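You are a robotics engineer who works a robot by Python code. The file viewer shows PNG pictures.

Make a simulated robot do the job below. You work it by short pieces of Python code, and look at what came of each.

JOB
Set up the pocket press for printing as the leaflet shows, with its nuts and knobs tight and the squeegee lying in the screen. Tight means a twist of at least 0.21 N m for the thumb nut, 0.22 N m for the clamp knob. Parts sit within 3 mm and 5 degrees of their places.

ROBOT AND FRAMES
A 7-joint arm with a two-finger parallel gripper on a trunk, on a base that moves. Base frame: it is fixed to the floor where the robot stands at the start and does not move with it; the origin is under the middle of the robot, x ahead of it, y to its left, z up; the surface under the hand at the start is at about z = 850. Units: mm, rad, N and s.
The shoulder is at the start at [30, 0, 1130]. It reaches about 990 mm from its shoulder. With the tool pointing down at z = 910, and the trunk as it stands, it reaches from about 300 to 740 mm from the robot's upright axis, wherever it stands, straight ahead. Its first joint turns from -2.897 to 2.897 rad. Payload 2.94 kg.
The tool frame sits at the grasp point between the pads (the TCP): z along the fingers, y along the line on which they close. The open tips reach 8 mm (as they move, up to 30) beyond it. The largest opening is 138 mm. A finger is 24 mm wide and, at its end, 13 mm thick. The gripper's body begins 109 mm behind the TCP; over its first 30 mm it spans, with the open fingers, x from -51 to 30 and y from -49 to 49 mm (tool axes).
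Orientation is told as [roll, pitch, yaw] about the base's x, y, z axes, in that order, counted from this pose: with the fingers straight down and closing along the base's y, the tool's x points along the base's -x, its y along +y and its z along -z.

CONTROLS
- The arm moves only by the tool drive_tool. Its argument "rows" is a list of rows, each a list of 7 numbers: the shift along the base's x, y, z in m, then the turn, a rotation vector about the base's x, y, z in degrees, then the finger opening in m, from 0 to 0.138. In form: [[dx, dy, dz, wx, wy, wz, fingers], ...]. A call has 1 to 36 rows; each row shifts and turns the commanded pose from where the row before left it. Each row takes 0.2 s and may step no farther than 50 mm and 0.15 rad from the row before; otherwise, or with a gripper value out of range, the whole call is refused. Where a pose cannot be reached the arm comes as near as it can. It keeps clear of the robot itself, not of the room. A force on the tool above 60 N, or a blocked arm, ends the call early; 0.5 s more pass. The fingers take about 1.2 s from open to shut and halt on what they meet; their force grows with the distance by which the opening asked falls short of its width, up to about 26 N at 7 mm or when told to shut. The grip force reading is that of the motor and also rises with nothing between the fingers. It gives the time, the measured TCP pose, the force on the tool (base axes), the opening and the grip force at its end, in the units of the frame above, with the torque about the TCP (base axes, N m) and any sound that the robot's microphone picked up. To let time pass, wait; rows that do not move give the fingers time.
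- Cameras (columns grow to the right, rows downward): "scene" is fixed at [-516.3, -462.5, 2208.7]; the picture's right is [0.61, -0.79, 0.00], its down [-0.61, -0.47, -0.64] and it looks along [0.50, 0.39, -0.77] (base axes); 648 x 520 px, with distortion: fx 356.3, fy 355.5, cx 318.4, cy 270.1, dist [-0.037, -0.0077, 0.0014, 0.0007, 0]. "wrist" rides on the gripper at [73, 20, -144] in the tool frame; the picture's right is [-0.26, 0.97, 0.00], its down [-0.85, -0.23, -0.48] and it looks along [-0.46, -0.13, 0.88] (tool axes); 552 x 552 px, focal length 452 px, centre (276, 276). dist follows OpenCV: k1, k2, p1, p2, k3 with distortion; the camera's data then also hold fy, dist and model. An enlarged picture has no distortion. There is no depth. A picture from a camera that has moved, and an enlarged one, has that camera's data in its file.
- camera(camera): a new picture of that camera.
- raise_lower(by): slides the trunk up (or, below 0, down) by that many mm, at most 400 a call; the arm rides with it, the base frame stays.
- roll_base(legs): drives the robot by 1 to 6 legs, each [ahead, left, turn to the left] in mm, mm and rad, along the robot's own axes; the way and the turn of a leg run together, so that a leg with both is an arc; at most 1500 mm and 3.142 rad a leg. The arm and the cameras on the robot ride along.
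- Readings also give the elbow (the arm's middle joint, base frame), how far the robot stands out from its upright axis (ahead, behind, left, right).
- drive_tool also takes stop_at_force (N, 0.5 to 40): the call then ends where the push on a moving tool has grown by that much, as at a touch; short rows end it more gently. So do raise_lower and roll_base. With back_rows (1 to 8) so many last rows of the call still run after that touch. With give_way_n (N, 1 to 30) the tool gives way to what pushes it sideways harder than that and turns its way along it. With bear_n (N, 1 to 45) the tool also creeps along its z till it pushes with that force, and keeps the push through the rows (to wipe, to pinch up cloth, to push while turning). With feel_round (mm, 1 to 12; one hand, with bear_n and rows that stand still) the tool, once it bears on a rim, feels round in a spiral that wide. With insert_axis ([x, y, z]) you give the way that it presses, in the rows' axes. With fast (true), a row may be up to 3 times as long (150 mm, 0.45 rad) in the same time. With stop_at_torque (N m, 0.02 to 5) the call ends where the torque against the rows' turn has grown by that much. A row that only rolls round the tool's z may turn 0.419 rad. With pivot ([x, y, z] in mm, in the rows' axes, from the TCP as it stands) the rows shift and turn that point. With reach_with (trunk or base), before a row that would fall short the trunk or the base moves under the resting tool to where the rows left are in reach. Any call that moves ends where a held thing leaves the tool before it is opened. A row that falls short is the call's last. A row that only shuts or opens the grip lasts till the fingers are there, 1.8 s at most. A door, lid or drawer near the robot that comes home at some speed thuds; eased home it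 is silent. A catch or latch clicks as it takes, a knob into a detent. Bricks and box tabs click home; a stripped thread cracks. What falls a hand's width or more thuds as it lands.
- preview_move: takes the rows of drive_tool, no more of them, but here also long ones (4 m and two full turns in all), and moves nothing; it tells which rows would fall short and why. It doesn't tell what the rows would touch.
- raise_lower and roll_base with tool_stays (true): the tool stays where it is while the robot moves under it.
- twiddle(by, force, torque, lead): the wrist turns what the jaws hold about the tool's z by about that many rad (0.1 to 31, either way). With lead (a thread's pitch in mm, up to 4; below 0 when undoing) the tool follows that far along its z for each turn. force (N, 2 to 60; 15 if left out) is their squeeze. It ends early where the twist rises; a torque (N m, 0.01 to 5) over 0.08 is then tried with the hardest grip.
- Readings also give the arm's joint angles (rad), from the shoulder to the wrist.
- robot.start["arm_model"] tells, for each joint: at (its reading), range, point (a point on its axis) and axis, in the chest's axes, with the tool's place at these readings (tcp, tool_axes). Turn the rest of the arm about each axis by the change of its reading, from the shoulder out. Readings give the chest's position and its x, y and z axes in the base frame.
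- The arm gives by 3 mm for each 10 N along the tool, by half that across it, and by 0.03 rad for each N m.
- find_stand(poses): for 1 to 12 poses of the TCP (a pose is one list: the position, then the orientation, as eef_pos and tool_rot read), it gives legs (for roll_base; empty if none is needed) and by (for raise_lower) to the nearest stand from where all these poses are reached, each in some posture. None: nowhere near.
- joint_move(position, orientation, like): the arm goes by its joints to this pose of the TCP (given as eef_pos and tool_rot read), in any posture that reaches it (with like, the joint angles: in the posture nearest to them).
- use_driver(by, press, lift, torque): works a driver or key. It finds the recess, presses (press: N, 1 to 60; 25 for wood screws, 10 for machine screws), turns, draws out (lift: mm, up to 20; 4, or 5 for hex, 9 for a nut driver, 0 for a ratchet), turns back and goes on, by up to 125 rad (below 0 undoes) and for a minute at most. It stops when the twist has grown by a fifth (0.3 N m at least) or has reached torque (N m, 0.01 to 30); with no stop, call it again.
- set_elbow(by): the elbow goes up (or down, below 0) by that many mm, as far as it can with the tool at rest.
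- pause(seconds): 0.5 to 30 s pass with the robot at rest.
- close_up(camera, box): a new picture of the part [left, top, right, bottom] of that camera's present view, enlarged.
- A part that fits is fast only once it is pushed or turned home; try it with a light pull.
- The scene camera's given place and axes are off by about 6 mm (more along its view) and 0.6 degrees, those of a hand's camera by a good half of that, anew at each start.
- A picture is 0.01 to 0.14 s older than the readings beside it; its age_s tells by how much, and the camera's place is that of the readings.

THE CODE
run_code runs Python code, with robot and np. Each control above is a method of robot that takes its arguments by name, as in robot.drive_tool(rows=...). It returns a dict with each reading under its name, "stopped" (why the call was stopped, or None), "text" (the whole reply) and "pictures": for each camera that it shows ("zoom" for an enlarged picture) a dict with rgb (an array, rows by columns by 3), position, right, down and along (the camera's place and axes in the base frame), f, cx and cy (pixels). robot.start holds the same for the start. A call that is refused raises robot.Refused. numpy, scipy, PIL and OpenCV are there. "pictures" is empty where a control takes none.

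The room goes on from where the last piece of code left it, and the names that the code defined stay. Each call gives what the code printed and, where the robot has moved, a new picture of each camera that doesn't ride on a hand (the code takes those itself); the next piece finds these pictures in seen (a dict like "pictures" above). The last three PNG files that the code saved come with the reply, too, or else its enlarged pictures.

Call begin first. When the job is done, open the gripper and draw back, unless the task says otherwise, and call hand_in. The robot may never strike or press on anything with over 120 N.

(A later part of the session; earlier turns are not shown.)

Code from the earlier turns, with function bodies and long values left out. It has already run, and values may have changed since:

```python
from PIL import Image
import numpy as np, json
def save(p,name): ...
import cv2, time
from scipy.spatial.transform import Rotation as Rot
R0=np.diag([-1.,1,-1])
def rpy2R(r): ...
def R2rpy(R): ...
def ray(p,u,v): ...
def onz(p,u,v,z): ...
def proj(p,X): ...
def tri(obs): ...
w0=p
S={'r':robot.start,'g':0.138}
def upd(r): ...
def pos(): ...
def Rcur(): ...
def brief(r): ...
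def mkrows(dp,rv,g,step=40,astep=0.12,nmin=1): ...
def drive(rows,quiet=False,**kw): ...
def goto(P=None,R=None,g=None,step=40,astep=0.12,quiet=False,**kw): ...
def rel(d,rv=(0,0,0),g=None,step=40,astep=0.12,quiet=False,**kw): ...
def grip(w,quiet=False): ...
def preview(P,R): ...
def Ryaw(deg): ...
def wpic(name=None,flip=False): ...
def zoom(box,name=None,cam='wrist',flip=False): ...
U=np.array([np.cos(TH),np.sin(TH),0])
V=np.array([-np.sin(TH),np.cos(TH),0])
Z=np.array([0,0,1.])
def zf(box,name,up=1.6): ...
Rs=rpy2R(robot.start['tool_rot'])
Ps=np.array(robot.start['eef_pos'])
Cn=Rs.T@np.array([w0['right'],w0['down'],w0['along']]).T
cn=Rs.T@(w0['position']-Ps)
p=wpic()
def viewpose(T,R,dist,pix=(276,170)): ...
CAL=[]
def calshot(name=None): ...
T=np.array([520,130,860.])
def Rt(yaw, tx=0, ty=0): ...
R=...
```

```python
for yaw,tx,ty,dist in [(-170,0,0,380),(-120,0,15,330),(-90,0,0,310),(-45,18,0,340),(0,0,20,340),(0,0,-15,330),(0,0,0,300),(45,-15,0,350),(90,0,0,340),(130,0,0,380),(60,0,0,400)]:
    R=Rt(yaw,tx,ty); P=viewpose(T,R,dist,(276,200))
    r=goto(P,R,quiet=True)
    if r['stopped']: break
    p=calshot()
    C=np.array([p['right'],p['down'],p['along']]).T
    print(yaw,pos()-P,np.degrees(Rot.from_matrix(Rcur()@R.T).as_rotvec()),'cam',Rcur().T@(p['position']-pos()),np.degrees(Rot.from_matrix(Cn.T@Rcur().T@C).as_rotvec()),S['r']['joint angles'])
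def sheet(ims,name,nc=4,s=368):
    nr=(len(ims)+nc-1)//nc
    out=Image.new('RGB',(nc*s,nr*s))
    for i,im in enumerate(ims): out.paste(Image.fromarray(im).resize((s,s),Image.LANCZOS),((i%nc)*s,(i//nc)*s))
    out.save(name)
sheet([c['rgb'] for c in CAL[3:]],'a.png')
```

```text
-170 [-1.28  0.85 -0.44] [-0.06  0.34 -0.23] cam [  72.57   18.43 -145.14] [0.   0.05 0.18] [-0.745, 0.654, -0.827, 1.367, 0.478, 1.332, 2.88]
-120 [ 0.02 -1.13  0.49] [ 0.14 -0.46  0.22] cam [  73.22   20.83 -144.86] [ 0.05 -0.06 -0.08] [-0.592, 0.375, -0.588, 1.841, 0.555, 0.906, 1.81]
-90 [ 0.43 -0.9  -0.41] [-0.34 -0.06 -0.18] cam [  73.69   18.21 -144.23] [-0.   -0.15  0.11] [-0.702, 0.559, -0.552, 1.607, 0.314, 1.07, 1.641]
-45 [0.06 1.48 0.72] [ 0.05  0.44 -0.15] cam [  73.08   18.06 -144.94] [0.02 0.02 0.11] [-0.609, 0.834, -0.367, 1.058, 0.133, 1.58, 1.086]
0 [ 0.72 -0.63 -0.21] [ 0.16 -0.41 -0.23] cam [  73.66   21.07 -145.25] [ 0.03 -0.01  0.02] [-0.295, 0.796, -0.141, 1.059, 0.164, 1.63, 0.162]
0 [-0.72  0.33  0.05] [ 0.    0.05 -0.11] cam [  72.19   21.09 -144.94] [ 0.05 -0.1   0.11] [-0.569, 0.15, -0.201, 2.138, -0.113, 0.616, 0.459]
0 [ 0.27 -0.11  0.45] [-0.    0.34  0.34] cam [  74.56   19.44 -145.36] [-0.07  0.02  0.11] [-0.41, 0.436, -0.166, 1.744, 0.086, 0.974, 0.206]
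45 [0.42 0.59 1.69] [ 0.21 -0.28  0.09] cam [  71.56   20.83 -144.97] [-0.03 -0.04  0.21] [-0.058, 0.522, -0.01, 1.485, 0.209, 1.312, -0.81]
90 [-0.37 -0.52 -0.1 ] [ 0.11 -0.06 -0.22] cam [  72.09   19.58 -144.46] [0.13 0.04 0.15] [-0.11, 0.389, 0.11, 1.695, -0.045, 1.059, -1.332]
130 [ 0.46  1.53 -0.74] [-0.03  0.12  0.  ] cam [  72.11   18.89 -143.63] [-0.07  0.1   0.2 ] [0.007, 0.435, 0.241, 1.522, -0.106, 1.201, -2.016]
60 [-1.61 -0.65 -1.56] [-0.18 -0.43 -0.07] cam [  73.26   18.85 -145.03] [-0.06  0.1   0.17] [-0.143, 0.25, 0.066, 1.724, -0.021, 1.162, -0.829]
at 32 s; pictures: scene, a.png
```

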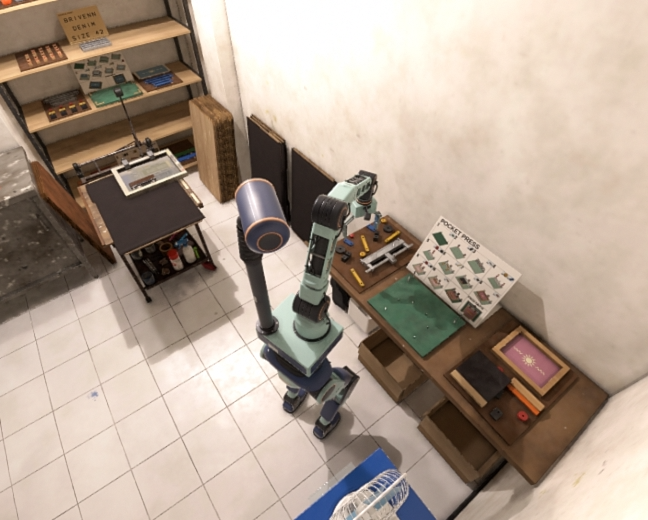

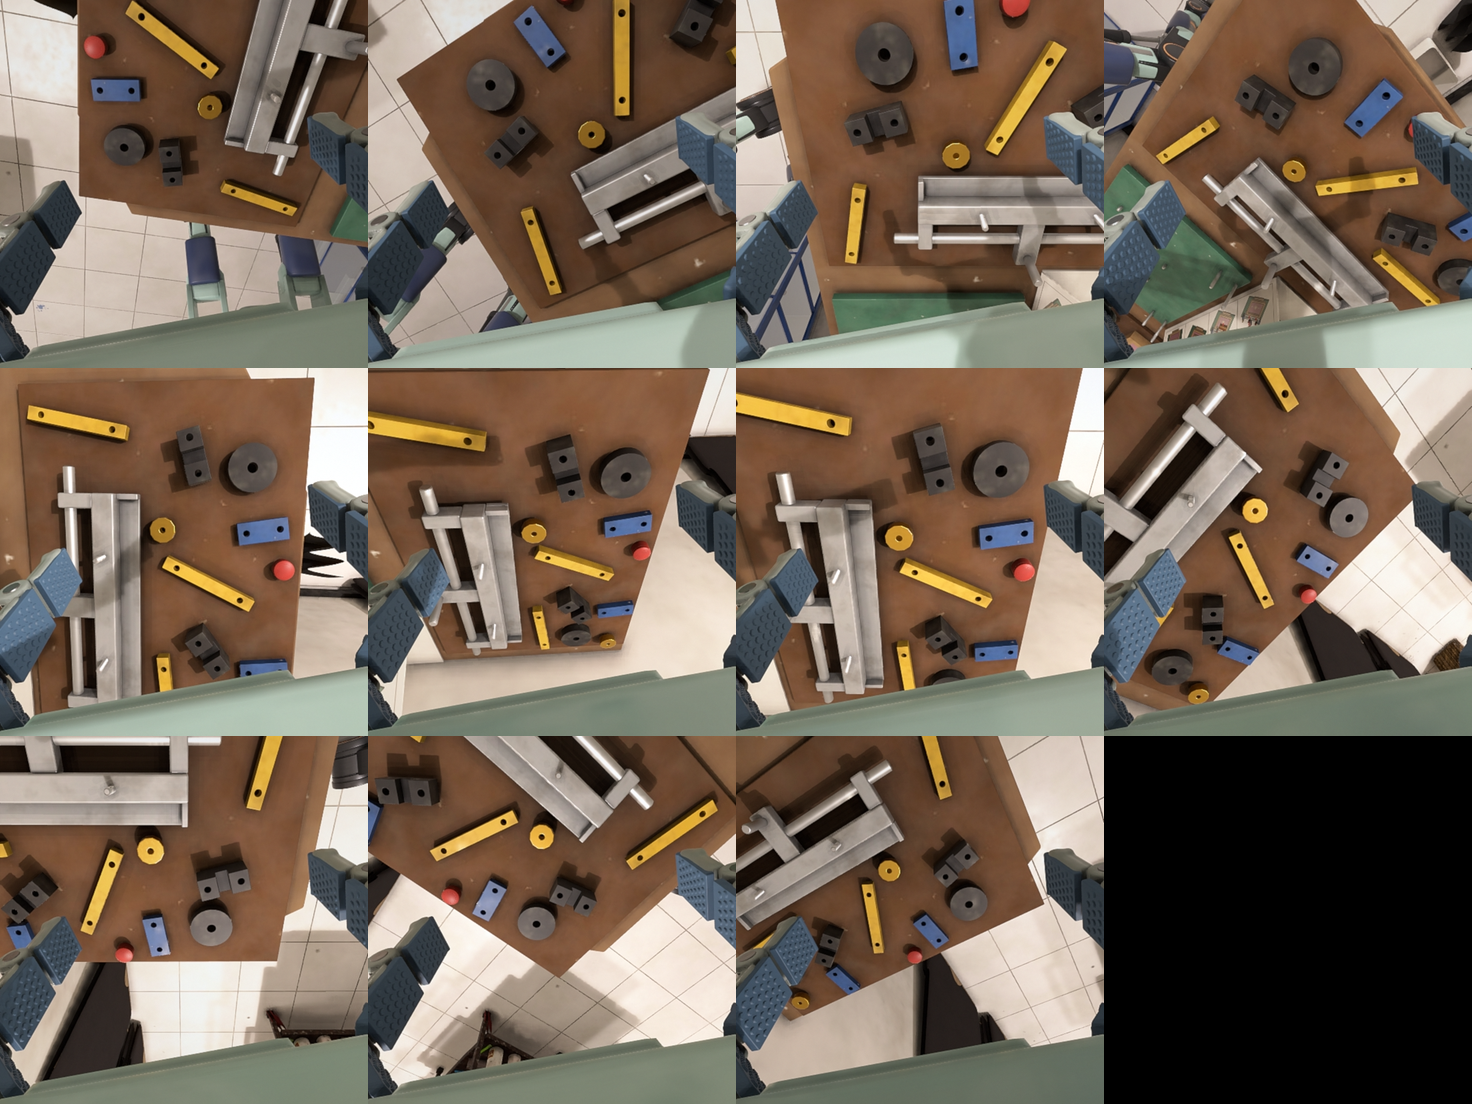

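```python
from scipy import ndimage as ndi
from scipy.optimize import least_squares
F0={'r1a':(115,24,868),'r1b':(220,46,868),'b1a':(328,63,885),'b1b':(338,111,885),'w1':(405,99,872),'n1':(288,180,872),'c1a':(390,180,866),'c1b':(430,175,866),
'r2a':(304,224,868),'r2b':(378,256,868),'b2a':(331,307,885),'b2b':(350,331,885),'c2a':(383,329,866),'c2b':(416,328,866),'r3a':(289,333,868),'r3b':(294,389,868),'w2':(342,380,872),'n2':(390,393,872)}
FX={k:onz(CAL[0],*v) for k,v in F0.items()}
def hole(p,uv,rpx,search=10):
    img=p['rgb'].astype(float).max(2)
    u,v=uv
    H,W=img.shape
    if not(search+rpx*2<u<W-search-rpx*2 and search+rpx*2<v<H-search-rpx*2): return None
    lg=np.log(img+8)
    w=int(search+rpx*3)
    x0,y0=max(0,int(u)-w),max(0,int(v)-w)
    sub=lg[y0:int(v)+w+1,x0:int(u)+w+1]
    resp=ndi.gaussian_filter(sub,rpx*1.3)-ndi.gaussian_filter(sub,rpx*0.5)
    yy,xx=np.mgrid[:sub.shape[0],:sub.shape[1]]
    resp[np.hypot(xx+x0-u,yy+y0-v)>search]=-9
    j,i=np.unravel_index(resp.argmax(),resp.shape)
    s=img[y0:int(v)+w+1,x0:int(u)+w+1]
    d=np.hypot(xx-i,yy-j)
    ring=np.median(s[(d>rpx*1.4)&(d<rpx*1.8)]); inn=np.median(s[d<rpx*0.5])
    if ring<inn*1.6+5: return None
    wt=np.clip((ring*0.8-s)/(ring*0.8-max(inn,ring*0.4)),0,1)
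    lab,n=ndi.label(wt>0.2); m=lab==lab[j,i]
    if lab[j,i]==0 or d[m].max()>rpx*1.6: return None
    wt=wt*m
    return np.array([(wt*xx).sum()/wt.sum()+x0+0.5,(wt*yy).sum()/wt.sum()+y0+0.5])
def gather(search):
    ob=[]
    for i,p in enumerate(CAL):
        q=corr(p)
        for k,X in FX.items():
            uv=proj(q,X); dist=(X-q['position'])@q['along']
            if uv[1]>450: continue
            h=hole(p,uv,3.6*452/dist,search)
            if h is not None: ob.append((i,k,h))
    return ob
DC=np.zeros(6)
def corr(p,dc=None,src='cam'):
    dc=DC if dc is None else dc
    if src=='cam':
        C=np.array([p['right'],p['down'],p['along']]).T; c=np.array(p['position'])
    else:
        C=p['tR']@Cn; c=p['tp']+p['tR']@np.array([73,20,-144.7])
    q=dict(p); C2=C@Rot.from_rotvec(dc[3:]).as_matrix()
    q['position']=c+C@dc[:3]; q['right'],q['down'],q['along']=C2.T
    return q
keys=list(FX)
def fit(ob,src):
    def res(x):
        qs=[corr(p,x[:6],src) for p in CAL]; X=dict(zip(keys,x[6:].reshape(-1,3)))
        return np.r_[np.concatenate([proj(qs[i],X[k])-h for i,k,h in ob]),(x[6:]-x0[6:])*0.002]
    x0=np.r_[DC,np.concatenate([FX[k] for k in keys])]
    s=least_squares(res,x0,loss='soft_l1',f_scale=0.7,x_scale=np.r_[1,1,1,.002,.002,.002,np.ones(len(keys)*3)])
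    e=s.fun[:2*len(ob)].reshape(-1,2)
    return s.x,e
ob=gather(14); print(len(ob))
x,e=fit(ob,'cam'); DC=x[:6]; FX=dict(zip(keys,x[6:].reshape(-1,3)))
ob=gather(5); print(len(ob))
for src in ['eef','cam']:
    x,e=fit(ob,src); print(src,x[:3],np.degrees(x[3:6]),np.median(np.linalg.norm(e,axis=1)),e.std(0))
    for i in range(len(CAL)):
        m=np.array([o[0]==i for o in ob]); print(i,m.sum(),e[m].mean(0),e[m].std(0))
DC=x[:6]; FX=dict(zip(keys,x[6:].reshape(-1,3)))
for k in keys: print(k,FX[k],sum(o[1]==k for o in ob))
```

```text
151
164
eef [-1.17  1.99 -4.92] [-0.24 -0.   -0.27] 0.5637475359010118 [0.46 0.49]
0 16 [-0.15 -0.05] [0.2  0.35]
1 11 [ 0.01 -0.62] [0.24 0.24]
2 9 [0.28 0.12] [0.08 0.14]
3 9 [-0.05 -0.57] [0.14 0.17]
4 10 [-0.21  0.11] [0.23 0.15]
5 8 [-0.68 -0.32] [0.3  0.31]
6 13 [0.23 0.25] [0.18 0.13]
7 10 [ 0.42 -0.1 ] [0.43 0.22]
8 15 [-0.04  0.42] [0.11 0.33]
9 13 [-0.41 -0.41] [0.11 0.18]
10 12 [0.09 1.04] [0.15 0.3 ]
11 12 [0.56 0.11] [0.4  0.25]
12 12 [ 0.65 -0.19] [0.24 0.32]
13 14 [-0.64  0.07] [0.27 0.33]
cam [ 0.84  3.81 -4.99] [-0.03 -0.29 -0.14] 0.619262643471558 [0.91 0.56]
0 16 [-0.    0.05] [0.19 0.12]
1 11 [-0.43  0.26] [0.29 0.22]
2 9 [ 0.04 -0.68] [0.27 0.52]
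3 9 [ 0.03 -0.5 ] [0.12 0.13]
4 10 [-2.81  0.38] [0.21 0.17]
5 8 [ 1.49 -0.13] [0.05 0.15]
6 13 [ 0.63 -0.41] [0.29 0.22]
7 10 [-1.07 -0.38] [0.24 0.2 ]
8 15 [-0.61  0.91] [0.36 0.35]
9 13 [0.34 0.11] [0.29 0.25]
10 12 [-0.16 -0.45] [0.19 0.08]
11 12 [0.33 1.02] [0.36 0.34]
12 12 [ 0.41 -0.34] [0.35 0.29]
13 14 [0.19 0.12] [0.13 0.18]
r1a [395.34   2.81 873.28] 9
r1b [431.01  74.26 872.83] 14
b1a [464.23 152.49 889.16] 14
b1b [500.37 152.35 889.24] 14
w1 [508.18 208.2  874.6 ] 3
n1 [548.18  99.77 877.24] 14
c1a [574.36 187.68 871.04] 14
c1b [578.4  223.6  870.89] 11
r2a [593.85 103.52 873.19] 14
r2b [646.6  164.   873.09] 13
b2a [680.11 108.03 889.46] 12
b2b [713.26 121.58 889.44] 8
c2a [738.72 154.3  869.3 ] 7
c2b [743.58 190.12 869.73] 5
r3a [710.31  56.87 873.85] 6
r3b [791.98  43.   871.02] 2
w2 [782.96  99.72 877.66] 2
n2 [821.98 148.15 876.01] 2
at 32 s; pictures: none, as the robot has not moved
```

```python
cn0=np.array([73,20,-144.7])
Cs=[p['tR'].T@np.array([p['right'],p['down'],p['along']]).T for p in CAL]
Cn=Rot.from_matrix(np.array(Cs)).mean().as_matrix(); cn0=np.mean([p['tR'].T@(p['position']-p['tp']) for p in CAL],0); print(cn0)
def corr(p,dc=None,src=0.0):
    dc=DC if dc is None else dc
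    wp,wr=(src,src) if np.isscalar(src) else src
    C1=np.array([p['right'],p['down'],p['along']]).T; c1=np.array(p.get('position0',p['position']))
    C=p['tR']@Cn; c=p['tp']+p['tR']@cn0
    if wr: C=Rot.from_rotvec(wr*Rot.from_matrix(C1@C.T).as_rotvec()).as_matrix()@C
    c=c+wp*(c1-c)
    q=dict(p); C2=C@Rot.from_rotvec(dc[3:]).as_matrix()
    q['position']=c+C@dc[:3]; q['right'],q['down'],q['along']=C2.T
    return q
for src in [(0,0),(0.25,0),(0.5,0),(0,0.5),(0,1),(0.25,0.5),(0.25,0.25),(0.25,1),(0.5,0.5)]:
    x,e=fit(ob,src); print(src,x[:3],np.degrees(x[3:6]),np.median(np.linalg.norm(e,axis=1)),e.std(0))
brief(S['r'])
for d in [(0,0,0),(0,0,0),(0.5,0,0),(0.5,0,0),(0.5,0,0),(-0.5,0,0),(-0.5,0,0),(-0.5,0,0),(0,1,0),(0,-1,0)]:
    r=rel(d,quiet=True); print(d,pos(),np.degrees(r['tool_rot']),r['joint angles'],r['time'])
```

```text
[  72.85   19.6  -144.66]
(0, 0) [-0.85  1.78 -5.06] [-0.25  0.01 -0.36] 0.5673472050405675 [0.46 0.49]
(0.25, 0) [-0.75  2.33 -5.43] [-0.21 -0.   -0.38] 0.5276985936453398 [0.49 0.4 ]
(0.5, 0) [-0.79  2.78 -5.77] [-0.17  0.04 -0.51] 0.5589022475868735 [0.67 0.42]
(0, 0.5) [-0.2   1.93 -4.52] [-0.21 -0.13 -0.17] 0.602880571919532 [0.45 0.57]
(0, 1) [ 0.73  2.17 -4.45] [-0.16 -0.34  0.1 ] 0.7125426441228402 [0.55 0.79]
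(0.25, 0.5) [-0.1   2.32 -4.71] [-0.18 -0.15 -0.19] 0.5287868378828072 [0.37 0.44]
(0.25, 0.25) [-0.41  2.32 -5.05] [-0.19 -0.08 -0.28] 0.48680102031371875 [0.41 0.4 ]
(0.25, 1) [ 0.59  2.41 -4.29] [-0.15 -0.3   0.04] 0.6605247520508821 [0.42 0.62]
(0.5, 0.5) [ 0.14  2.82 -5.15] [-0.14 -0.18 -0.21] 0.4406652858439219 [0.51 0.38]
t=31.5 pos=[ 479.8   91.2 1092.2] rot=[-0.5 -0.1 59.9] F=[0.3 0.  0.3] T=[-0.03, -0.02, 0.01] w=138.1 gf=0.1
  joints allow a turn about the tool's z of: [4.014, -2.269]
(0, 0, 0) [ 479.9   91.1 1092.2] [-0.4  -0.17 60.16] [-0.143, 0.25, 0.068, 1.723, -0.021, 1.164, -0.831] 31.8
(0, 0, 0) [ 480.    91.1 1092.2] [-0.4  -0.11 60.16] [-0.143, 0.25, 0.068, 1.723, -0.021, 1.166, -0.833] 32.1
(0.5, 0, 0) [ 480.    91.1 1092.1] [-0.4  -0.11 60.16] [-0.143, 0.25, 0.068, 1.723, -0.021, 1.166, -0.833] 32.4
(0.5, 0, 0) [ 480.4   89.9 1093.5] [-0.4  -0.11 60.16] [-0.141, 0.251, 0.066, 1.721, -0.021, 1.166, -0.834] 32.8
(0.5, 0, 0) [ 481.    90.2 1093.6] [-0.4  -0.11 60.16] [-0.141, 0.255, 0.068, 1.717, -0.021, 1.166, -0.834] 33.2
(-0.5, 0, 0) [ 480.9   90.3 1093.6] [-0.4  -0.11 60.16] [-0.143, 0.255, 0.068, 1.717, -0.021, 1.166, -0.834] 33.5
(-0.5, 0, 0) [ 480.2   89.1 1091.5] [-0.4  -0.17 60.16] [-0.141, 0.251, 0.066, 1.721, -0.021, 1.164, -0.834] 34.0
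(-0.5, 0, 0) [ 480.2   89.  1091.5] [-0.4  -0.17 60.16] [-0.141, 0.251, 0.066, 1.721, -0.021, 1.166, -0.834] 34.3
(0, 1, 0) [ 480.9   89.7 1092.8] [-0.4  -0.17 60.16] [-0.143, 0.25, 0.068, 1.723, -0.021, 1.164, -0.833] 34.7
(0, -1, 0) [ 478.9   90.  1091.9] [-0.4  -0.17 60.16] [-0.141, 0.25, 0.066, 1.724, -0.021, 1.164, -0.836] 35.4
at 35 s; pictures: scene
```

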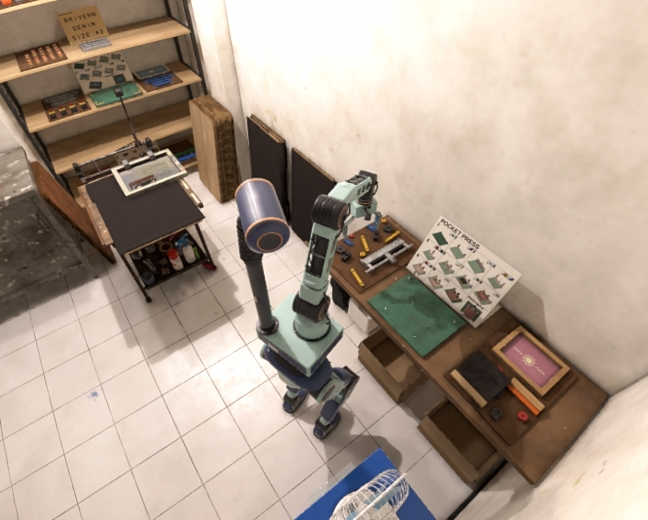

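```python
SRC=(0.3,0.35)
x,e=fit(ob,SRC); DC=x[:6]; FX=dict(zip(keys,x[6:].reshape(-1,3))); print(DC,e.std(0))
def shot(name=None):
    p=wpic(name); p['tp']=pos(); p['tR']=Rcur(); q=corr(p,None,SRC); q['raw']=p; return q
def zshot(box,name=None,up=1.5):
    p=zoom(box); p['tp']=pos(); p['tR']=Rcur(); q=corr(p,None,SRC); q['raw']=p
    if name:
        im=Image.fromarray(p['rgb']); 
        if up!=1: im=im.resize((int(im.width*up),int(im.height*up)),Image.LANCZOS)
        im.save(name)
    q['up']=up
    return q
def uvz(X): X=np.asarray(X,float); return np.stack([X@U,X@V,X[...,2]],-1)
def xyz(u,v,z): return u*U+v*V+z*Z
B=[]
goto([440,-100,1100],Ryaw(0),quiet=True)
goto(xyz(500,-147,1090),Rt(0,0,10)); B.append(shot('a.png'))
goto(xyz(500,-30,1040),Rt(-25,0,0)); B.append(shot('b.png'))
goto(xyz(500,-270,1040),Rt(25,0,0)); B.append(shot('c.png'))
```

```text
[-0.23  2.42 -5.   -0.   -0.   -0.  ] [0.41 0.39]
t=39.1 pos=[ 441.2 -272.7 1090.2] rot=[0.3 9.9 0.1] F=[0.2 0.4 0.4] T=[-0.05, -0.01, -0.01] w=138.1 gf=0.1
  joints allow a turn about the tool's z of: [4.363, -2.618]
t=40.4 pos=[ 474.3 -160.  1040.4] rot=[ -0.2   0.  -25.3] F=[ 0.4 -1.4  0.4] T=[0.0, 0.0, 0.0] w=138.1 gf=0.1
  joints allow a turn about the tool's z of: [3.84, -3.142]
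t=42.5 pos=[ 411.5 -392.1 1036.7] rot=[ 0.2 -0.3 25.2] F=[ 0.2  0.5 -0.4] T=[-0.01, 0.0, -0.01] w=138.1 gf=0.0
  joints allow a turn about the tool's z of: [4.887, -1.92]
at 42 s; pictures: scene, a.png, b.png, c.png
```

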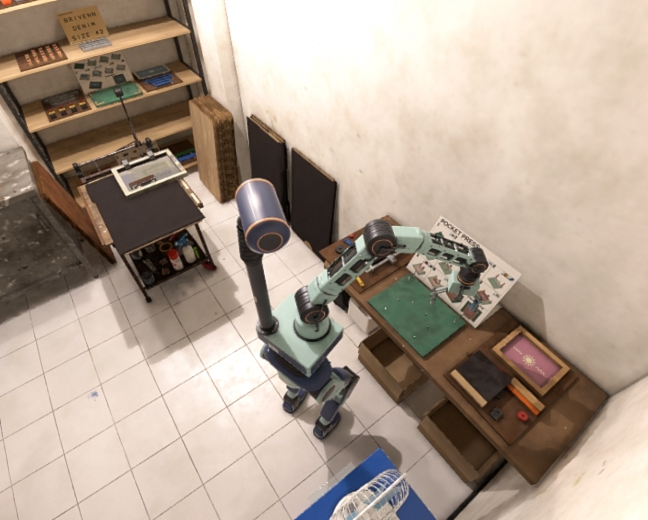

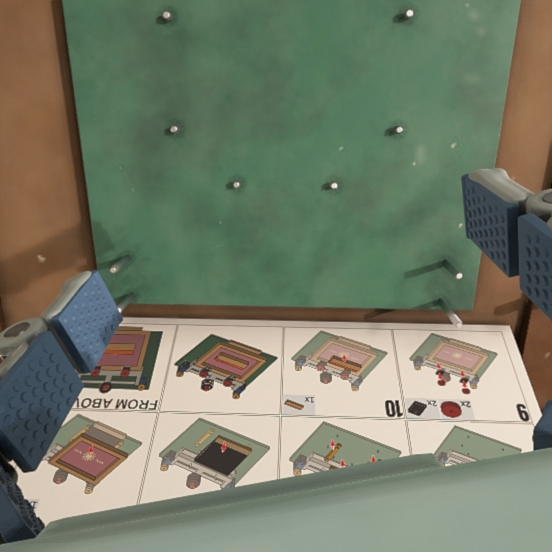

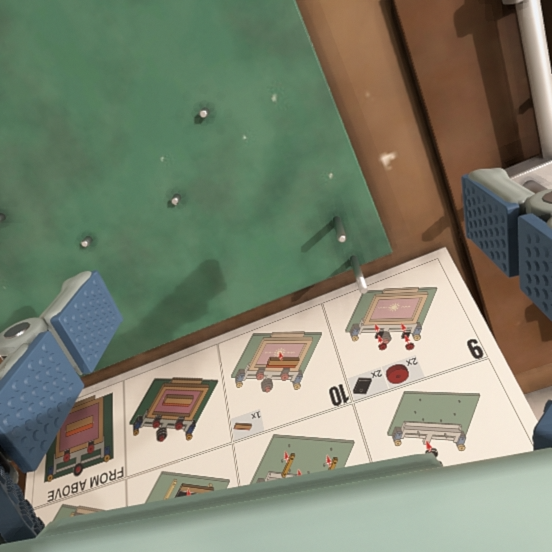

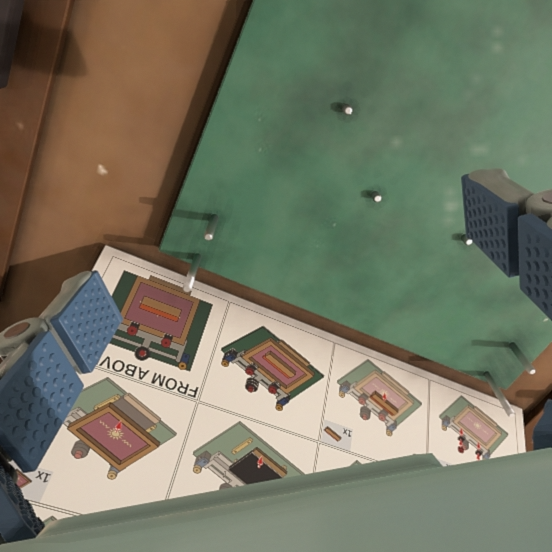

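```python
def bright(p,uv,r=4):
    img=p['rgb'].astype(float).min(2); u,v=uv
    x0,y0=int(u)-r,int(v)-r; s=img[y0:y0+2*r+1,x0:x0+2*r+1]
    w=np.clip(s-(s.max()*0.75),0,None); yy,xx=np.mgrid[:s.shape[0],:s.shape[1]]
    return (w*xx).sum()/w.sum()+x0+.5,(w*yy).sum()/w.sum()+y0+.5
def T3(name,*o,br=True):
    X,e=tri([(B[i],*(bright(B[i],(u,v)) if br else (u,v))) for i,u,v in o]); print(name,X,uvz(X),e); return X
L={}
L['pLb']=T3('peg L back',(0,400,130),(1,204,113))
L['pBl']=T3('peg B left',(0,334,185),(1,175,200),(2,469,240))
L['pBr']=T3('peg B right',(0,236,185),(1,85,241),(2,378,197))
L['pRb']=T3('peg R back',(0,174,129),(2,348,110))
L['Lf']=T3('L front pin',(0,459,276),(1,342,238),(2,532,371))
L['Lr']=T3('L rear stud',(0,459,322),(1,363,288),(2,511,412),br=False)
L['Rf']=T3('R front pin',(0,114,270),(2,208,236))
T3('plate LB',(0,473,309),(1,391,252),br=False)
T3('leaf BL',(0,510,325),(1,445,247),(2,523,408),br=False)
T3('leaf x',(0,404,419),(1,354,402),br=False)
T3('leaf x2',(0,283,417),(1,236,443),(2,317,443),br=False)
T3('leaf x3',(0,283,327),(1,219,344),(2,334,343),br=False)
print(uvz(onz(B[2],160,246,862)),uvz(onz(B[2],188,289,917)))
```

```text
peg L back [ 421.92 -178.5   880.42] [454.07 -60.84 880.42] [0.25 0.25]
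peg B left [ 451.21 -236.89  876.26] [ 497.73 -109.43  876.26] [0.92 0.78 0.95]
peg B right [ 430.3  -314.17  877.25] [ 497.95 -189.49  877.25] [1.59 1.37 1.2 ]
peg R back [ 375.63 -349.28  872.05] [ 454.48 -237.78  872.05] [0.28 0.28]
L front pin [ 541.25 -157.52  904.15] [563.64  -9.11 904.15] [0.91 0.85 1.03]
L rear stud [ 574.82 -167.23  917.35] [598.58  -9.63 917.35] [1.36 1.36 1.16]
R front pin [ 469.17 -427.99  900.68] [ 565.48 -289.02  900.68] [0.47 0.47]
plate LB [ 586.68 -141.99  877.53] [603.35  17.85 877.53] [0.06 0.06]
leaf BL [ 619.16 -107.23  859.8 ] [625.51  59.95 859.8 ] [1.29 1.52 1.77]
leaf x [ 638.6  -225.12  939.73] [675.37 -48.63 939.73] [0.47 0.47]
leaf x2 [ 615.53 -322.15  937.69] [ 678.72 -148.31  937.69] [1.74 1.4  1.23]
leaf x3 [ 570.83 -311.41  863.25] [ 632.77 -149.74  863.25] [0.46 1.2  0.91]
[ 608.07 -320.44  862.  ] [ 601.25 -289.49  917.  ]
at 42 s; pictures: none, as the robot has not moved
```

```python
q=corr(CAL[1],None,SRC)
print([uvz(onz(q,*uv,850)) for uv in [(2,333),(96,3)]])
print(robot.find_stand(poses=[[822,148,875,0,0,-0.3],[783,100,875,0,0,-0.3],[750,50,870,0,0,1.3],[741,172,868,0,0,-0.3],[413,38,868,0,0,-0.4]])['text'])
print(robot.find_stand(poses=[[822,148,875,0,0,-0.3],[487,-433,900,0,0,-0.3],[560,-162,900,0,0,-0.3],[413,38,868,0,0,-0.4]])['text'])
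zoom([250,250,450,450],'a.png',cam='scene')
goto(xyz(330,0,1100),Rt(0,0,12)); shot('b.png')
print(S['r']['stands out'])
```

```text
[array([334.75, -78.16, 850.  ]), array([317.45, 266.37, 850.  ])]
legs: [[225.0, 225.0, 0.0]]
by: -100.0
legs: [[150.0, 150.0, 0.0]]
by: 100.0
t=44.8 pos=[ 318.   -87.7 1100.5] rot=[-0.3 12.3  0.2] F=[0.9 0.5 0.5] T=[0.02, -0.03, 0.01] w=138.1 gf=0.1
  joints allow a turn about the tool's z of: [3.142, -2.793]
[424.0, 283.0, 283.0, 283.0]
at 45 s; pictures: scene, a.png, b.png
```

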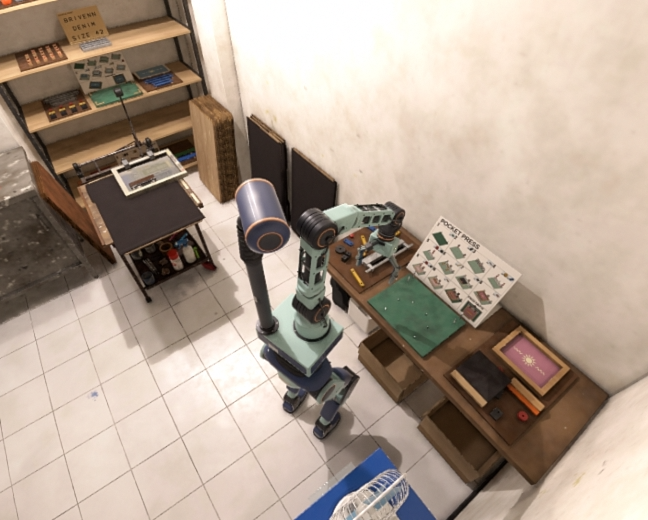

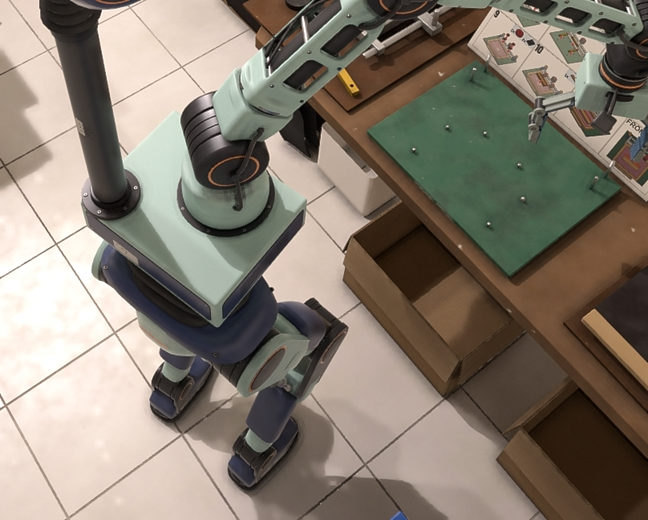

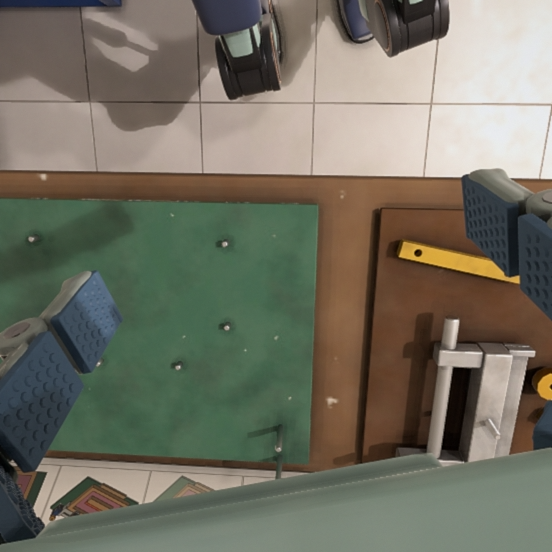

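```python
B.append(shot())
goto(xyz(520,-20,985),Ryaw(-15)); B.append(shot('a.png'))
q=B[-1]; c=proj(q,(L['Lf']+L['Lr'])/2-[0,0,20]); print(c)
zshot([c[0]-70,c[1]-70,c[0]+70,c[1]+70],'b.png')
c=proj(q,L['pLb']); print(c)
zshot([c[0]-46,max(0,c[1]-46),c[0]+46,max(0,c[1]-46)+92],'c.png',up=1)
```

```text
t=46.4 pos=[ 496.4 -156.   984. ] rot=[  0.1   0.2 -15. ] F=[ 0.1 -0.4  0.3] T=[-0.02, -0.01, -0.01] w=138.1 gf=0.0
  joints allow a turn about the tool's z of: [3.84, -3.665]
[318.95 275.26]
[168.39  79.19]
at 46 s; pictures: scene, a.png, b.png, c.png
```

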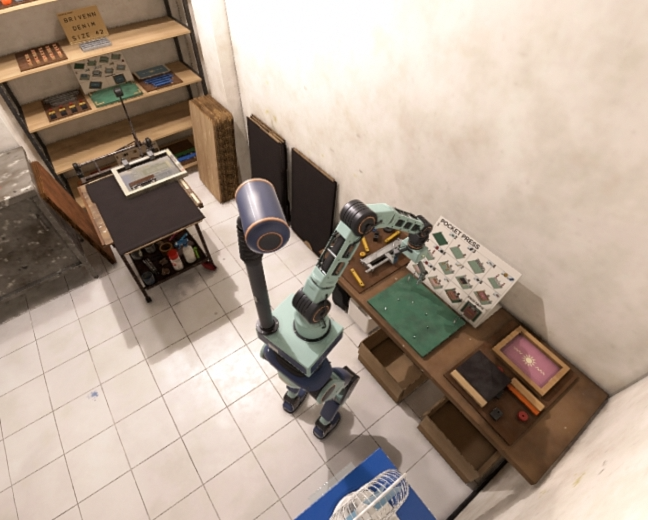

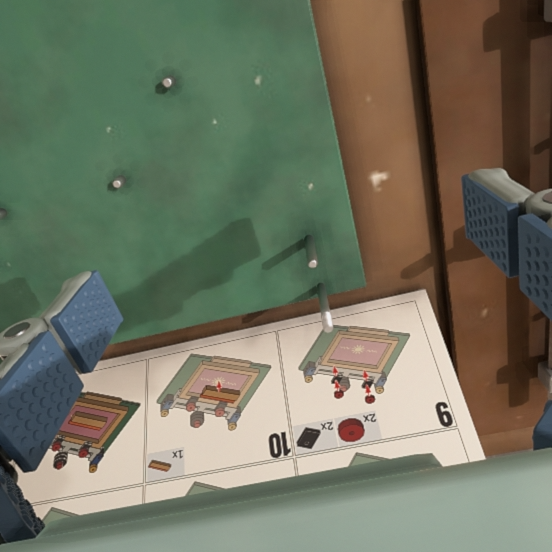

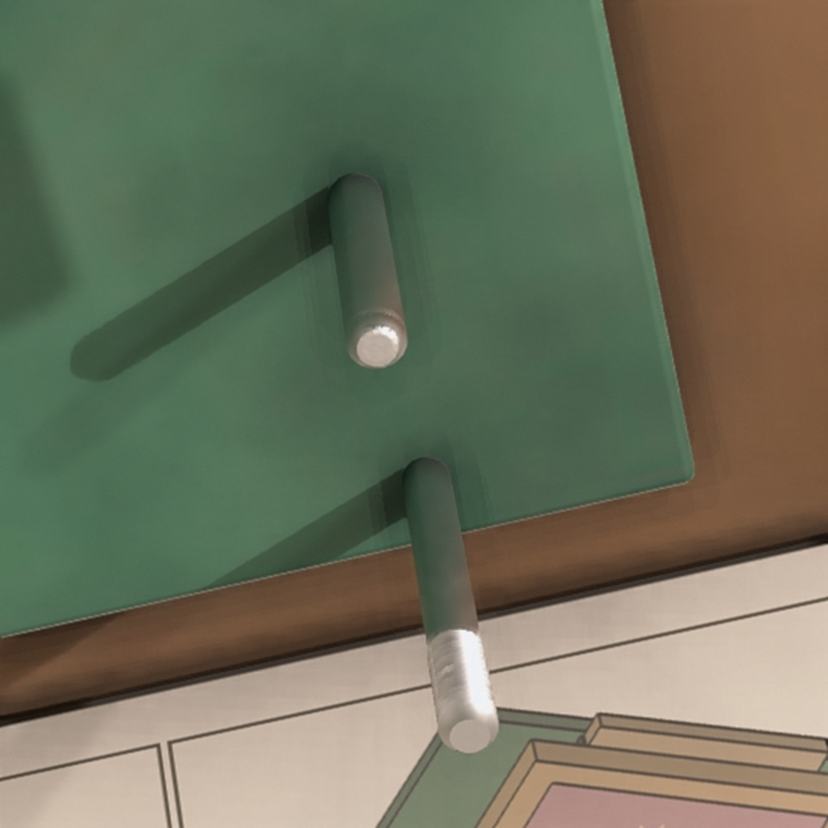

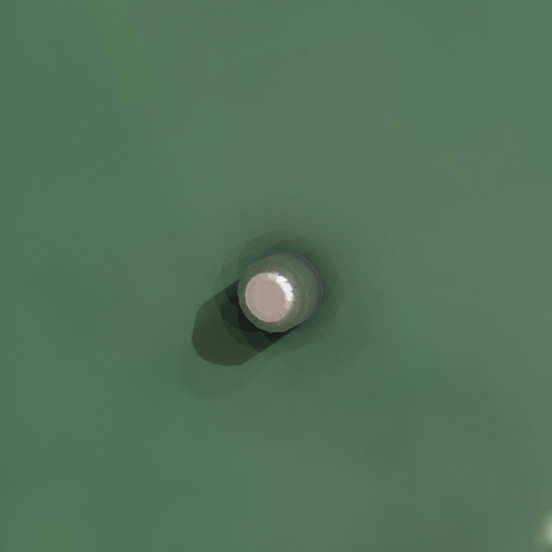

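```python
LM={'pLf':xyz(374,-61,875),'pRf':xyz(374,-238,875),'pLb':xyz(454,-61,875),'pRb':xyz(454,-238,875),'pBl':xyz(498,-109.4,875),'pBr':xyz(498,-189.4,875),
'Lf':xyz(564,-9.4,902),'Lr':xyz(600,-9.6,918),'Rf':xyz(565,-289,902),'Rr':xyz(601,-289.4,918)}
def visible(uv):
    u,v=uv
    if not(12<u<540 and 12<v<445): return False
    if u>450 and v>155: return False
    if u<135 and v>255: return False
    return True
def zbox(c,h=46):
    x=int(np.clip(round(c[0]),h,552-h)); y=int(np.clip(round(c[1]),h,552-h)); return [x-h,y-h,x+h,y+h]
def tofull(z,uv): return np.array([(uv[0]-z['cx'])/z['f']*451.9+276,(uv[1]-z['cy'])/z['f']*451.9+276])
def disc(z,X,r=1.8,search=3.5):
    # flat top disc of a pin: brightest even patch with an edge round it
    c=proj(z,X); s=z['f']/((X-z['position'])@z['along'])
    th=np.linspace(0,2*np.pi,32,endpoint=False); ring=np.c_[np.cos(th),np.sin(th),0*th]
    img=cv2.GaussianBlur(z['rgb'][:,:,0].astype(np.float32),(0,0),1.0)
    g=np.arange(-search*s,search*s,0.5); gx,gy=np.meshgrid(g,g)
    def samp(rr):
        o=proj(z,X+ring*rr)
        return np.stack([cv2.remap(img,(gx+a-.5).astype(np.float32),(gy+b-.5).astype(np.float32),cv2.INTER_LINEAR) for a,b in o])
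    a=samp(r*0.8); a0=samp(r*0.4); b=samp(r*1.25)
    m=np.median(a0,0)
    sc=np.minimum(np.abs(b-m),40).mean(0)-2*np.minimum(np.abs(a-m),40).mean(0)-2*np.minimum(np.abs(a0-m),40).mean(0)+0.1*m
    j,i=np.unravel_index(sc.argmax(),sc.shape)
    return c+[gx[j,i],gy[j,i]],sc.max(),s
def obs_pins(names=None,tiles=None):
    q=shot(); out={}
    for k in (names or LM):
        X=LM[k]; c=proj(q,X)
        if not visible(c): continue
        z=zshot(zbox(c)); uv,scv,s=disc(z,X,r=2.2 if k in('Lr','Rr') else 1.8)
        out[k]=tofull(z,uv)
        if tiles is not None:
            im=z['rgb'].copy(); cv2.circle(im,(int(uv[0]*8-4),int(uv[1]*8-4)),12,(255,0,0),-1,cv2.LINE_AA,3)
            im=np.pad(im,((60,60),(60,60),(0,0)))[int(uv[1]):int(uv[1])+120,int(uv[0]):int(uv[0])+120].copy()
            cv2.putText(im,'%d%s'%(len(PV),k),(2,12),0,0.45,(255,255,0)); tiles.append(im)
    return q,out
PV=[]; tiles=[]
t0=time.time()
PV.append(obs_pins(tiles=tiles)); print(time.time()-t0)
for T,yaw,tx,ty,dist in [((520,-70),-75,0,0,330),((500,-100),-130,0,0,380),((480,-149),-90,0,0,400),((520,-230),-30,0,0,350),((480,-149),0,0,0,430),((520,-230),20,0,0,330),((520,-230),80,0,0,340),((500,-149),130,0,0,400),((520,-70),60,0,0,340)]:
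    R=Rt(yaw,tx,ty); P=viewpose(xyz(*T,875),R,dist,(276,200))
    r=goto(P,R,quiet=True); print(uvz(pos()))
    if r['stopped']: break
    PV.append(obs_pins(tiles=tiles))
sheet(tiles,'a.png',nc=12,s=120); print(time.time()-t0)
```

```text
3.548966646194458
[ 510.88  -39.7  1043.9 ]
[ 530.71  -63.3  1090.1 ]
[ 479.75  -93.42 1107.  ]
[ 487.23 -212.46 1061.4 ]
[ 415.4  -150.73 1138.6 ]
[ 490.72 -239.61 1041.  ]
[ 513.76 -262.43 1053.7 ]
[ 535.15 -190.54 1109.1 ]
[ 502.34 -101.34 1052.3 ]
63.007975578308105
at 64 s; pictures: scene, a.png
```

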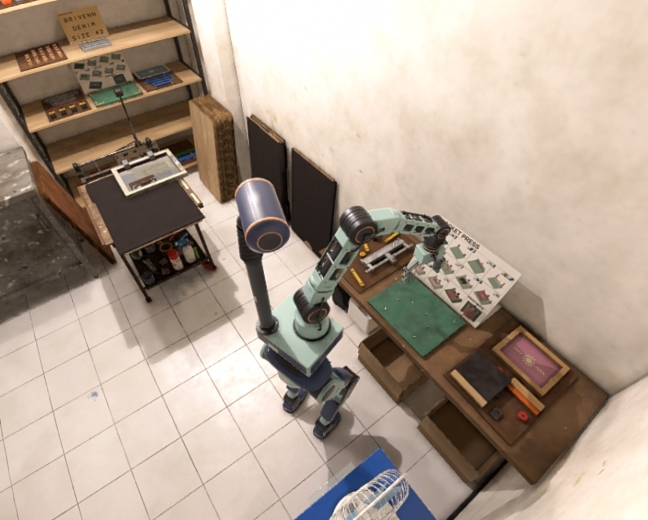

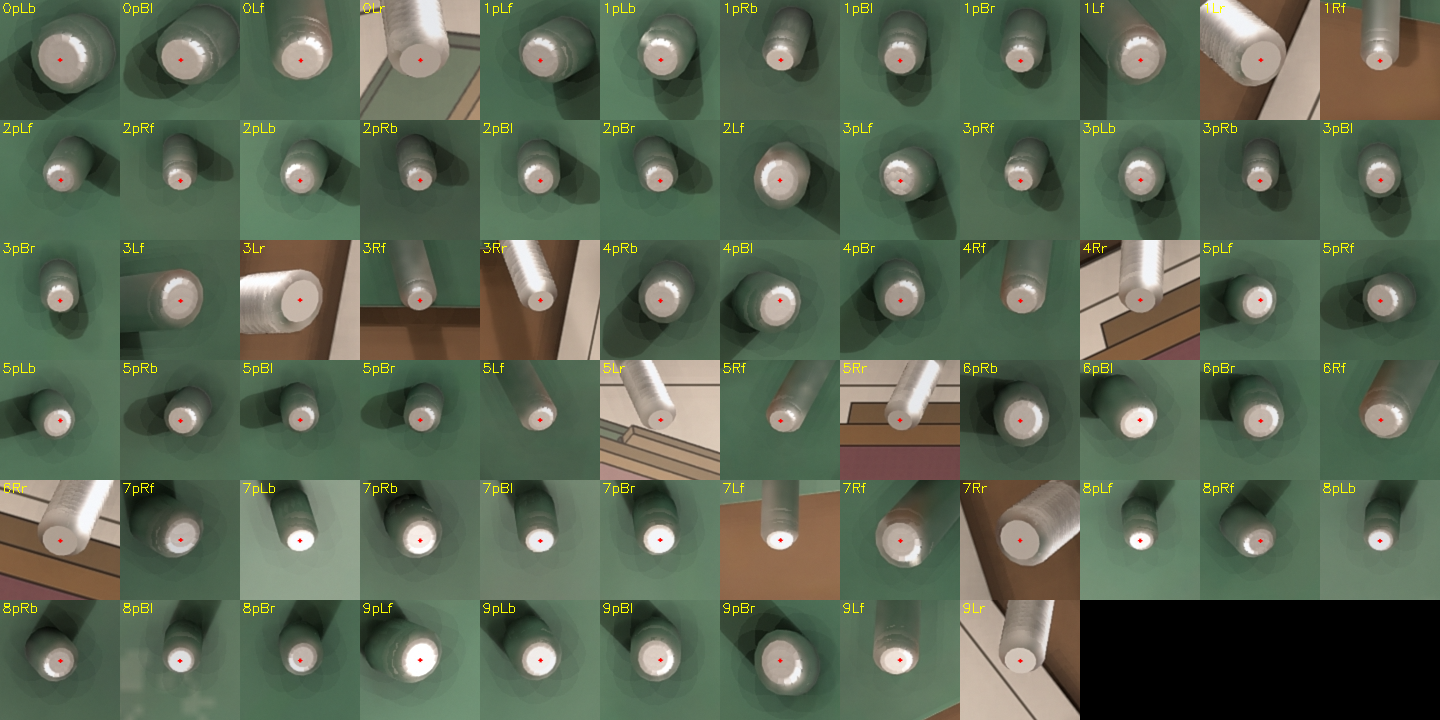

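```python
from scipy.sparse import lil_matrix
views=[c for c in CAL]+[q['raw'] for q,_ in PV]
obsall=[(i,k,h,0.3) for i,k,h in ob]+[(len(CAL)+i,k,h,0.12) for i,(q,o) in enumerate(PV) for k,h in o.items()]
allk=keys+list(LM); X0=np.array([FX[k] for k in keys]+[LM[k] for k in LM]); ki={k:i for i,k in enumerate(allk)}
def blendpose(p,src):
    q=corr(p,np.zeros(6),src); C=np.array([q['right'],q['down'],q['along']]).T
    Rt_=C@Cn.T; return q['position']-Rt_@cn0,Rt_
BP=[blendpose(p,SRC) for p in views]
oi=np.array([o[0] for o in obsall]); ok=np.array([ki[o[1]] for o in obsall]); oh=np.array([o[2] for o in obsall]); osd=np.array([o[3] for o in obsall])
nv=len(views); tp=np.array([b[0] for b in BP]); tR=np.array([b[1] for b in BP])
def unpack(x): return x[:6],x[6:9],x[9:9+6*nv].reshape(-1,6),x[9+6*nv:].reshape(-1,3)
def res(x,fi=0.01):
    dc,intr,dv,X=unpack(x)
    Rv=Rot.from_rotvec(dv[:,3:]*1e-3).as_matrix()@tR; pv=tp+dv[:,:3]
    C=Rv@Cn; c=pv+Rv@cn0+C@dc[:3]; C=C@Rot.from_rotvec(dc[3:]*1e-3).as_matrix()
    Y=np.einsum('nji,nj->ni',C[oi],X[ok]-c[oi])
    uv=276+intr[1:]+(451.9+intr[0])*Y[:,:2]/Y[:,2:]
    return np.r_[((uv-oh)/osd[:,None]).ravel(),(dv[:,:3]/0.45).ravel(),(dv[:,3:]/1.2).ravel(),intr/fi,(X-X0).ravel()/50]
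x0=np.r_[DC[:3],DC[3:]*1e3,0,0,0,np.zeros(6*nv),X0.ravel()]
for fi in [3,0.01]:
    s=least_squares(res,x0,loss='soft_l1',f_scale=2,args=(fi,))
    dc,intr,dv,X=unpack(s.x); cov=np.linalg.inv(s.jac.T@s.jac)
    print('dc',dc,'+-',np.sqrt(np.diag(cov))[:6],intr,'cost',s.cost,'dv sd',dv.std(0))
    e=s.fun[:2*len(oi)].reshape(-1,2)*osd[:,None]; print(e[osd>0.2].std(0),e[osd<0.2].std(0))
for k in allk: print(k,X[ki[k]],uvz(X[ki[k]]))
print(dv)
```

```text
dc [ 0.61  1.91 -2.35 -3.81 -7.25  5.48] +- [0.33 0.48 1.2  1.35 1.13 1.74] [-1.48 -0.43  0.05] cost 111.13861007023287 dv sd [0.29 0.34 0.37 0.34 0.52 0.88]
[0.06 0.07] [0.16 0.14]
dc [ 0.75  1.71 -3.17 -4.17 -6.7   5.33] +- [0.31 0.48 1.07 0.57 1.08 1.73] [-0. -0.  0.] cost 115.00640966931323 dv sd [0.3  0.33 0.36 0.34 0.55 0.92]
[0.06 0.07] [0.16 0.14]
r1a [394.48   3.01 870.68] [379.71 106.99 870.68]
r1b [431.02  74.49 870.76] [396.09 185.59 870.76]
b1a [464.8  152.52 886.91] [408.09 269.76 886.91]
b1b [500.93 152.11 886.96] [443.04 278.9  886.96]
w1 [509.01 207.78 873.47] [436.14 334.73 873.47]
n1 [548.33  99.09 874.94] [502.74 240.27 874.94]
c1a [575.21 186.83 868.95] [505.53 331.99 868.95]
c1b [579.35 222.68 869.03] [500.06 367.66 869.03]
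r2a [594.06 102.49 870.92] [545.96 255.62 870.92]
r2b [647.19 162.56 871.08] [581.35 327.57 871.08]
b2a [680.24 106.29 887.31] [628.08 282.02 887.31]
b2b [713.73 119.73 887.32] [656.84 303.82 887.32]
c2a [737.72 151.94 869.36] [671.48 341.22 869.36]
c2b [743.36 187.59 869.32] [667.52 377.09 869.32]
r3a [710.92  54.68 871.37] [671.3  240.33 871.37]
r3b [789.94  40.7  871.44] [751.2  247.7  871.44]
w2 [784.24  97.02 875.7 ] [730.84 300.52 875.7 ]
n2 [821.54 145.38 875.59] [754.06 357.01 875.59]
pLf [ 345.88 -158.66  875.98] [375.49 -61.77 875.98]
pRf [ 298.27 -329.27  876.2 ] [ 374.58 -238.89  876.2 ]
pLb [ 422.85 -180.19  875.86] [455.41 -62.22 875.86]
pRb [ 375.23 -350.87  876.02] [ 454.52 -239.42  876.02]
pBl [ 451.66 -238.61  876.01] [ 498.62 -110.97  876.01]
pBr [ 430.19 -315.87  876.05] [ 498.29 -191.16  876.05]
Lf [ 542.76 -160.19  902.84] [565.79 -11.29 902.84]
Lr [ 577.67 -169.78  917.45] [602.   -11.33 917.45]
Rf [ 467.34 -430.51  902.46] [ 564.38 -291.93  902.46]
Rr [ 502.16 -440.1   917.36] [ 600.49 -291.99  917.36]
[[-0.14 -0.09 -0.3  -0.29  1.27  0.93]
 [-0.53  0.23  0.07  0.43  0.67  0.49]
 [-0.12 -0.02  0.11  0.05 -0.08  0.15]
 [ 0.35 -0.19 -0.2  -0.13 -0.82 -0.01]
 [-0.39  0.18  0.13  0.52  0.06  0.17]
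 [ 0.09  0.02 -0.45 -0.07 -0.18 -0.08]
 [ 0.43  0.02 -0.31  0.32 -0.36 -0.37]
 [ 0.04  0.05  0.13 -0.05  0.18  1.25]
 [ 0.48 -0.18  0.21 -0.12 -0.2  -0.39]
 [-0.07 -0.07  0.02  0.    0.09 -0.86]
 [ 0.34  0.21  0.22  0.27 -0.63 -0.42]
 [ 0.05  0.63 -0.56  0.14  0.35  0.3 ]
 [-0.29 -0.47  0.34 -0.75  0.52 -0.74]
 [-0.22 -0.26  0.53 -0.17 -0.47  0.01]
 [-0.34  0.02 -0.2  -0.26  0.56  1.04]
 [-0.06 -0.3   0.48 -0.4   0.26 -1.4 ]
 [-0.27  0.31 -0.21  0.19 -0.16  1.4 ]
 [-0.13  0.14  0.79  0.17  0.15  0.78]
 [ 0.3   0.09 -0.   -0.47 -0.36 -1.39]
 [ 0.02  0.5  -0.57 -0.02 -1.38  0.51]
 [ 0.09  0.39 -0.12  0.12 -0.05 -2.13]
 [ 0.34 -0.97  0.47 -0.16  0.28  1.61]
 [-0.41 -0.33 -0.52  0.06  0.84 -0.63]
 [ 0.48 -0.08  0.02  0.97 -0.05 -0.5 ]]
at 64 s; pictures: none, as the robot has not moved
```

```python
DC=np.r_[dc[:3],dc[3:]*1e-3]
for k in FX: FX[k]=X[ki[k]].copy()
for k in LM: LM[k]=X[ki[k]].copy()
vv=(LM['Lf']+LM['Lr']-LM['Rf']-LM['Rr'])+(LM['pLf']+LM['pLb']-LM['pRf']-LM['pRb'])
TH=np.arctan2(-vv[0],vv[1]); U=np.array([np.cos(TH),np.sin(TH),0]); V=np.array([-np.sin(TH),np.cos(TH),0]); YP=np.degrees(TH); print(YP)
for k in LM: print(k,uvz(LM[k]))
# plate height from specks
for nm,o in dict(s1=[(0,454,145),(1,274,97),(3,275,338),(4,258,80)],s2=[(0,341,148),(1,162,159),(4,109,130)],s3=[(0,447,233),(1,331,175),(3,290,398),(4,310,186)]).items():
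    Xs,e=tri([(corr(B[i]['raw'],None,SRC),*bright(B[i],(u,v),3)) for i,u,v in o]); print(nm,uvz(Xs),e)
goto(xyz(420,-150,960),Ryaw(YP),g=24)
grip(24)
shot('a.png')
TIP={}
for w in [24,0,52]:
    grip(w,True)
    goto(xyz(420,-150,902),quiet=True)
    r=rel((0,0,-25),step=1.5,stop_at_force=2.5)
    TIP[w]=(pos()[2],r['wrist_force'][2]); 
    if w==0: shot('b.png')
    rel((0,0,12),quiet=True)
print(TIP)
```

```text
-15.595538990704178
pLf [375.8  -59.83 875.98]
pRf [ 375.81 -236.95  876.2 ]
pLb [455.73 -59.87 875.86]
pRb [ 455.75 -237.07  876.02]
pBl [ 499.18 -108.4   876.01]
pBr [ 499.27 -188.59  876.05]
Lf [565.84  -8.37 902.84]
Lr [602.05  -8.23 917.45]
Rf [ 565.87 -289.01  902.46]
Rr [ 601.99 -288.89  917.36]
s1 [467.55 -13.42 868.79] [0.37 0.5  0.52 0.48]
s2 [ 470.09 -102.02  869.76] [0.13 0.42 0.31]
s3 [541.47   0.02 847.6 ] [3.09 2.89 2.86 2.47]
t=66.7 pos=[ 365.2 -256.9  958.3] rot=[  0.   -0.1 -15.5] F=[ 0.2 -0.5 -1. ] T=[0.02, -0.03, 0.02] w=23.8 gf=0.1
  joints allow a turn about the tool's z of: [4.363, -3.491]
t=67.0 pos=[ 365.3 -256.9  958.5] rot=[  0.   -0.1 -15.5] F=[-0.3 -0.1  0.2] T=[0.02, 0.02, 0.0] w=23.8 gf=0.1
  mean force: [0.3, -0.74, 0.25] | joints allow a turn about the tool's z of: [4.363, -3.491]
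t=70.1 pos=[ 363.2 -257.5  895.6] rot=[ -0.1  -0.1 -15.4] F=[ 0.  -0.5  0.7] T=[0.01, 0.02, -0.02] w=23.8 gf=0.0
  STOPPED: stopped in row 7: the force on the tool changed by as much as was asked; the commanded pose now lies on the row's line, as far along as the tool got
  joints allow a turn about the tool's z of: [4.363, -3.491] | stopped in row 7: the force on the tool changed by as much as was asked; the commanded pose now lies on the row's line, as far along as the tool got
t=74.1 pos=[ 364.8 -257.   891.3] rot=[ -0.1  -0.1 -15.4] F=[0.3 0.3 0.2] T=[-0.06, 0.05, -0.04] w=0.1 gf=20.1
  STOPPED: stopped in row 9: the force on the tool changed by as much as was asked; the commanded pose now lies on the row's line, as far along as the tool got
  joints allow a turn about the tool's z of: [4.363, -3.491] | stopped in row 9: the force on the tool changed by as much as was asked; the commanded pose now lies on the row's line, as far along as the tool got
t=77.9 pos=[ 363.2 -258.2  896.2] rot=[ -0.1  -0.1 -15.5] F=[ 0.4 -0.9 -0.1] T=[0.0, -0.02, -0.02] w=51.5 gf=0.0
  STOPPED: stopped in row 6: the force on the tool changed by as much as was asked; the commanded pose now lies on the row's line, as far along as the tool got
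  joints allow a turn about the tool's z of: [4.363, -3.491] | stopped in row 6: the force on the tool changed by as much as was asked; the commanded pose now lies on the row's line, as far along as the tool got
{24: (np.float64(895.6), 0.7), 0: (np.float64(891.3), 0.2), 52: (np.float64(896.2), -0.1)}
at 78 s; pictures: scene, a.png, b.png
```

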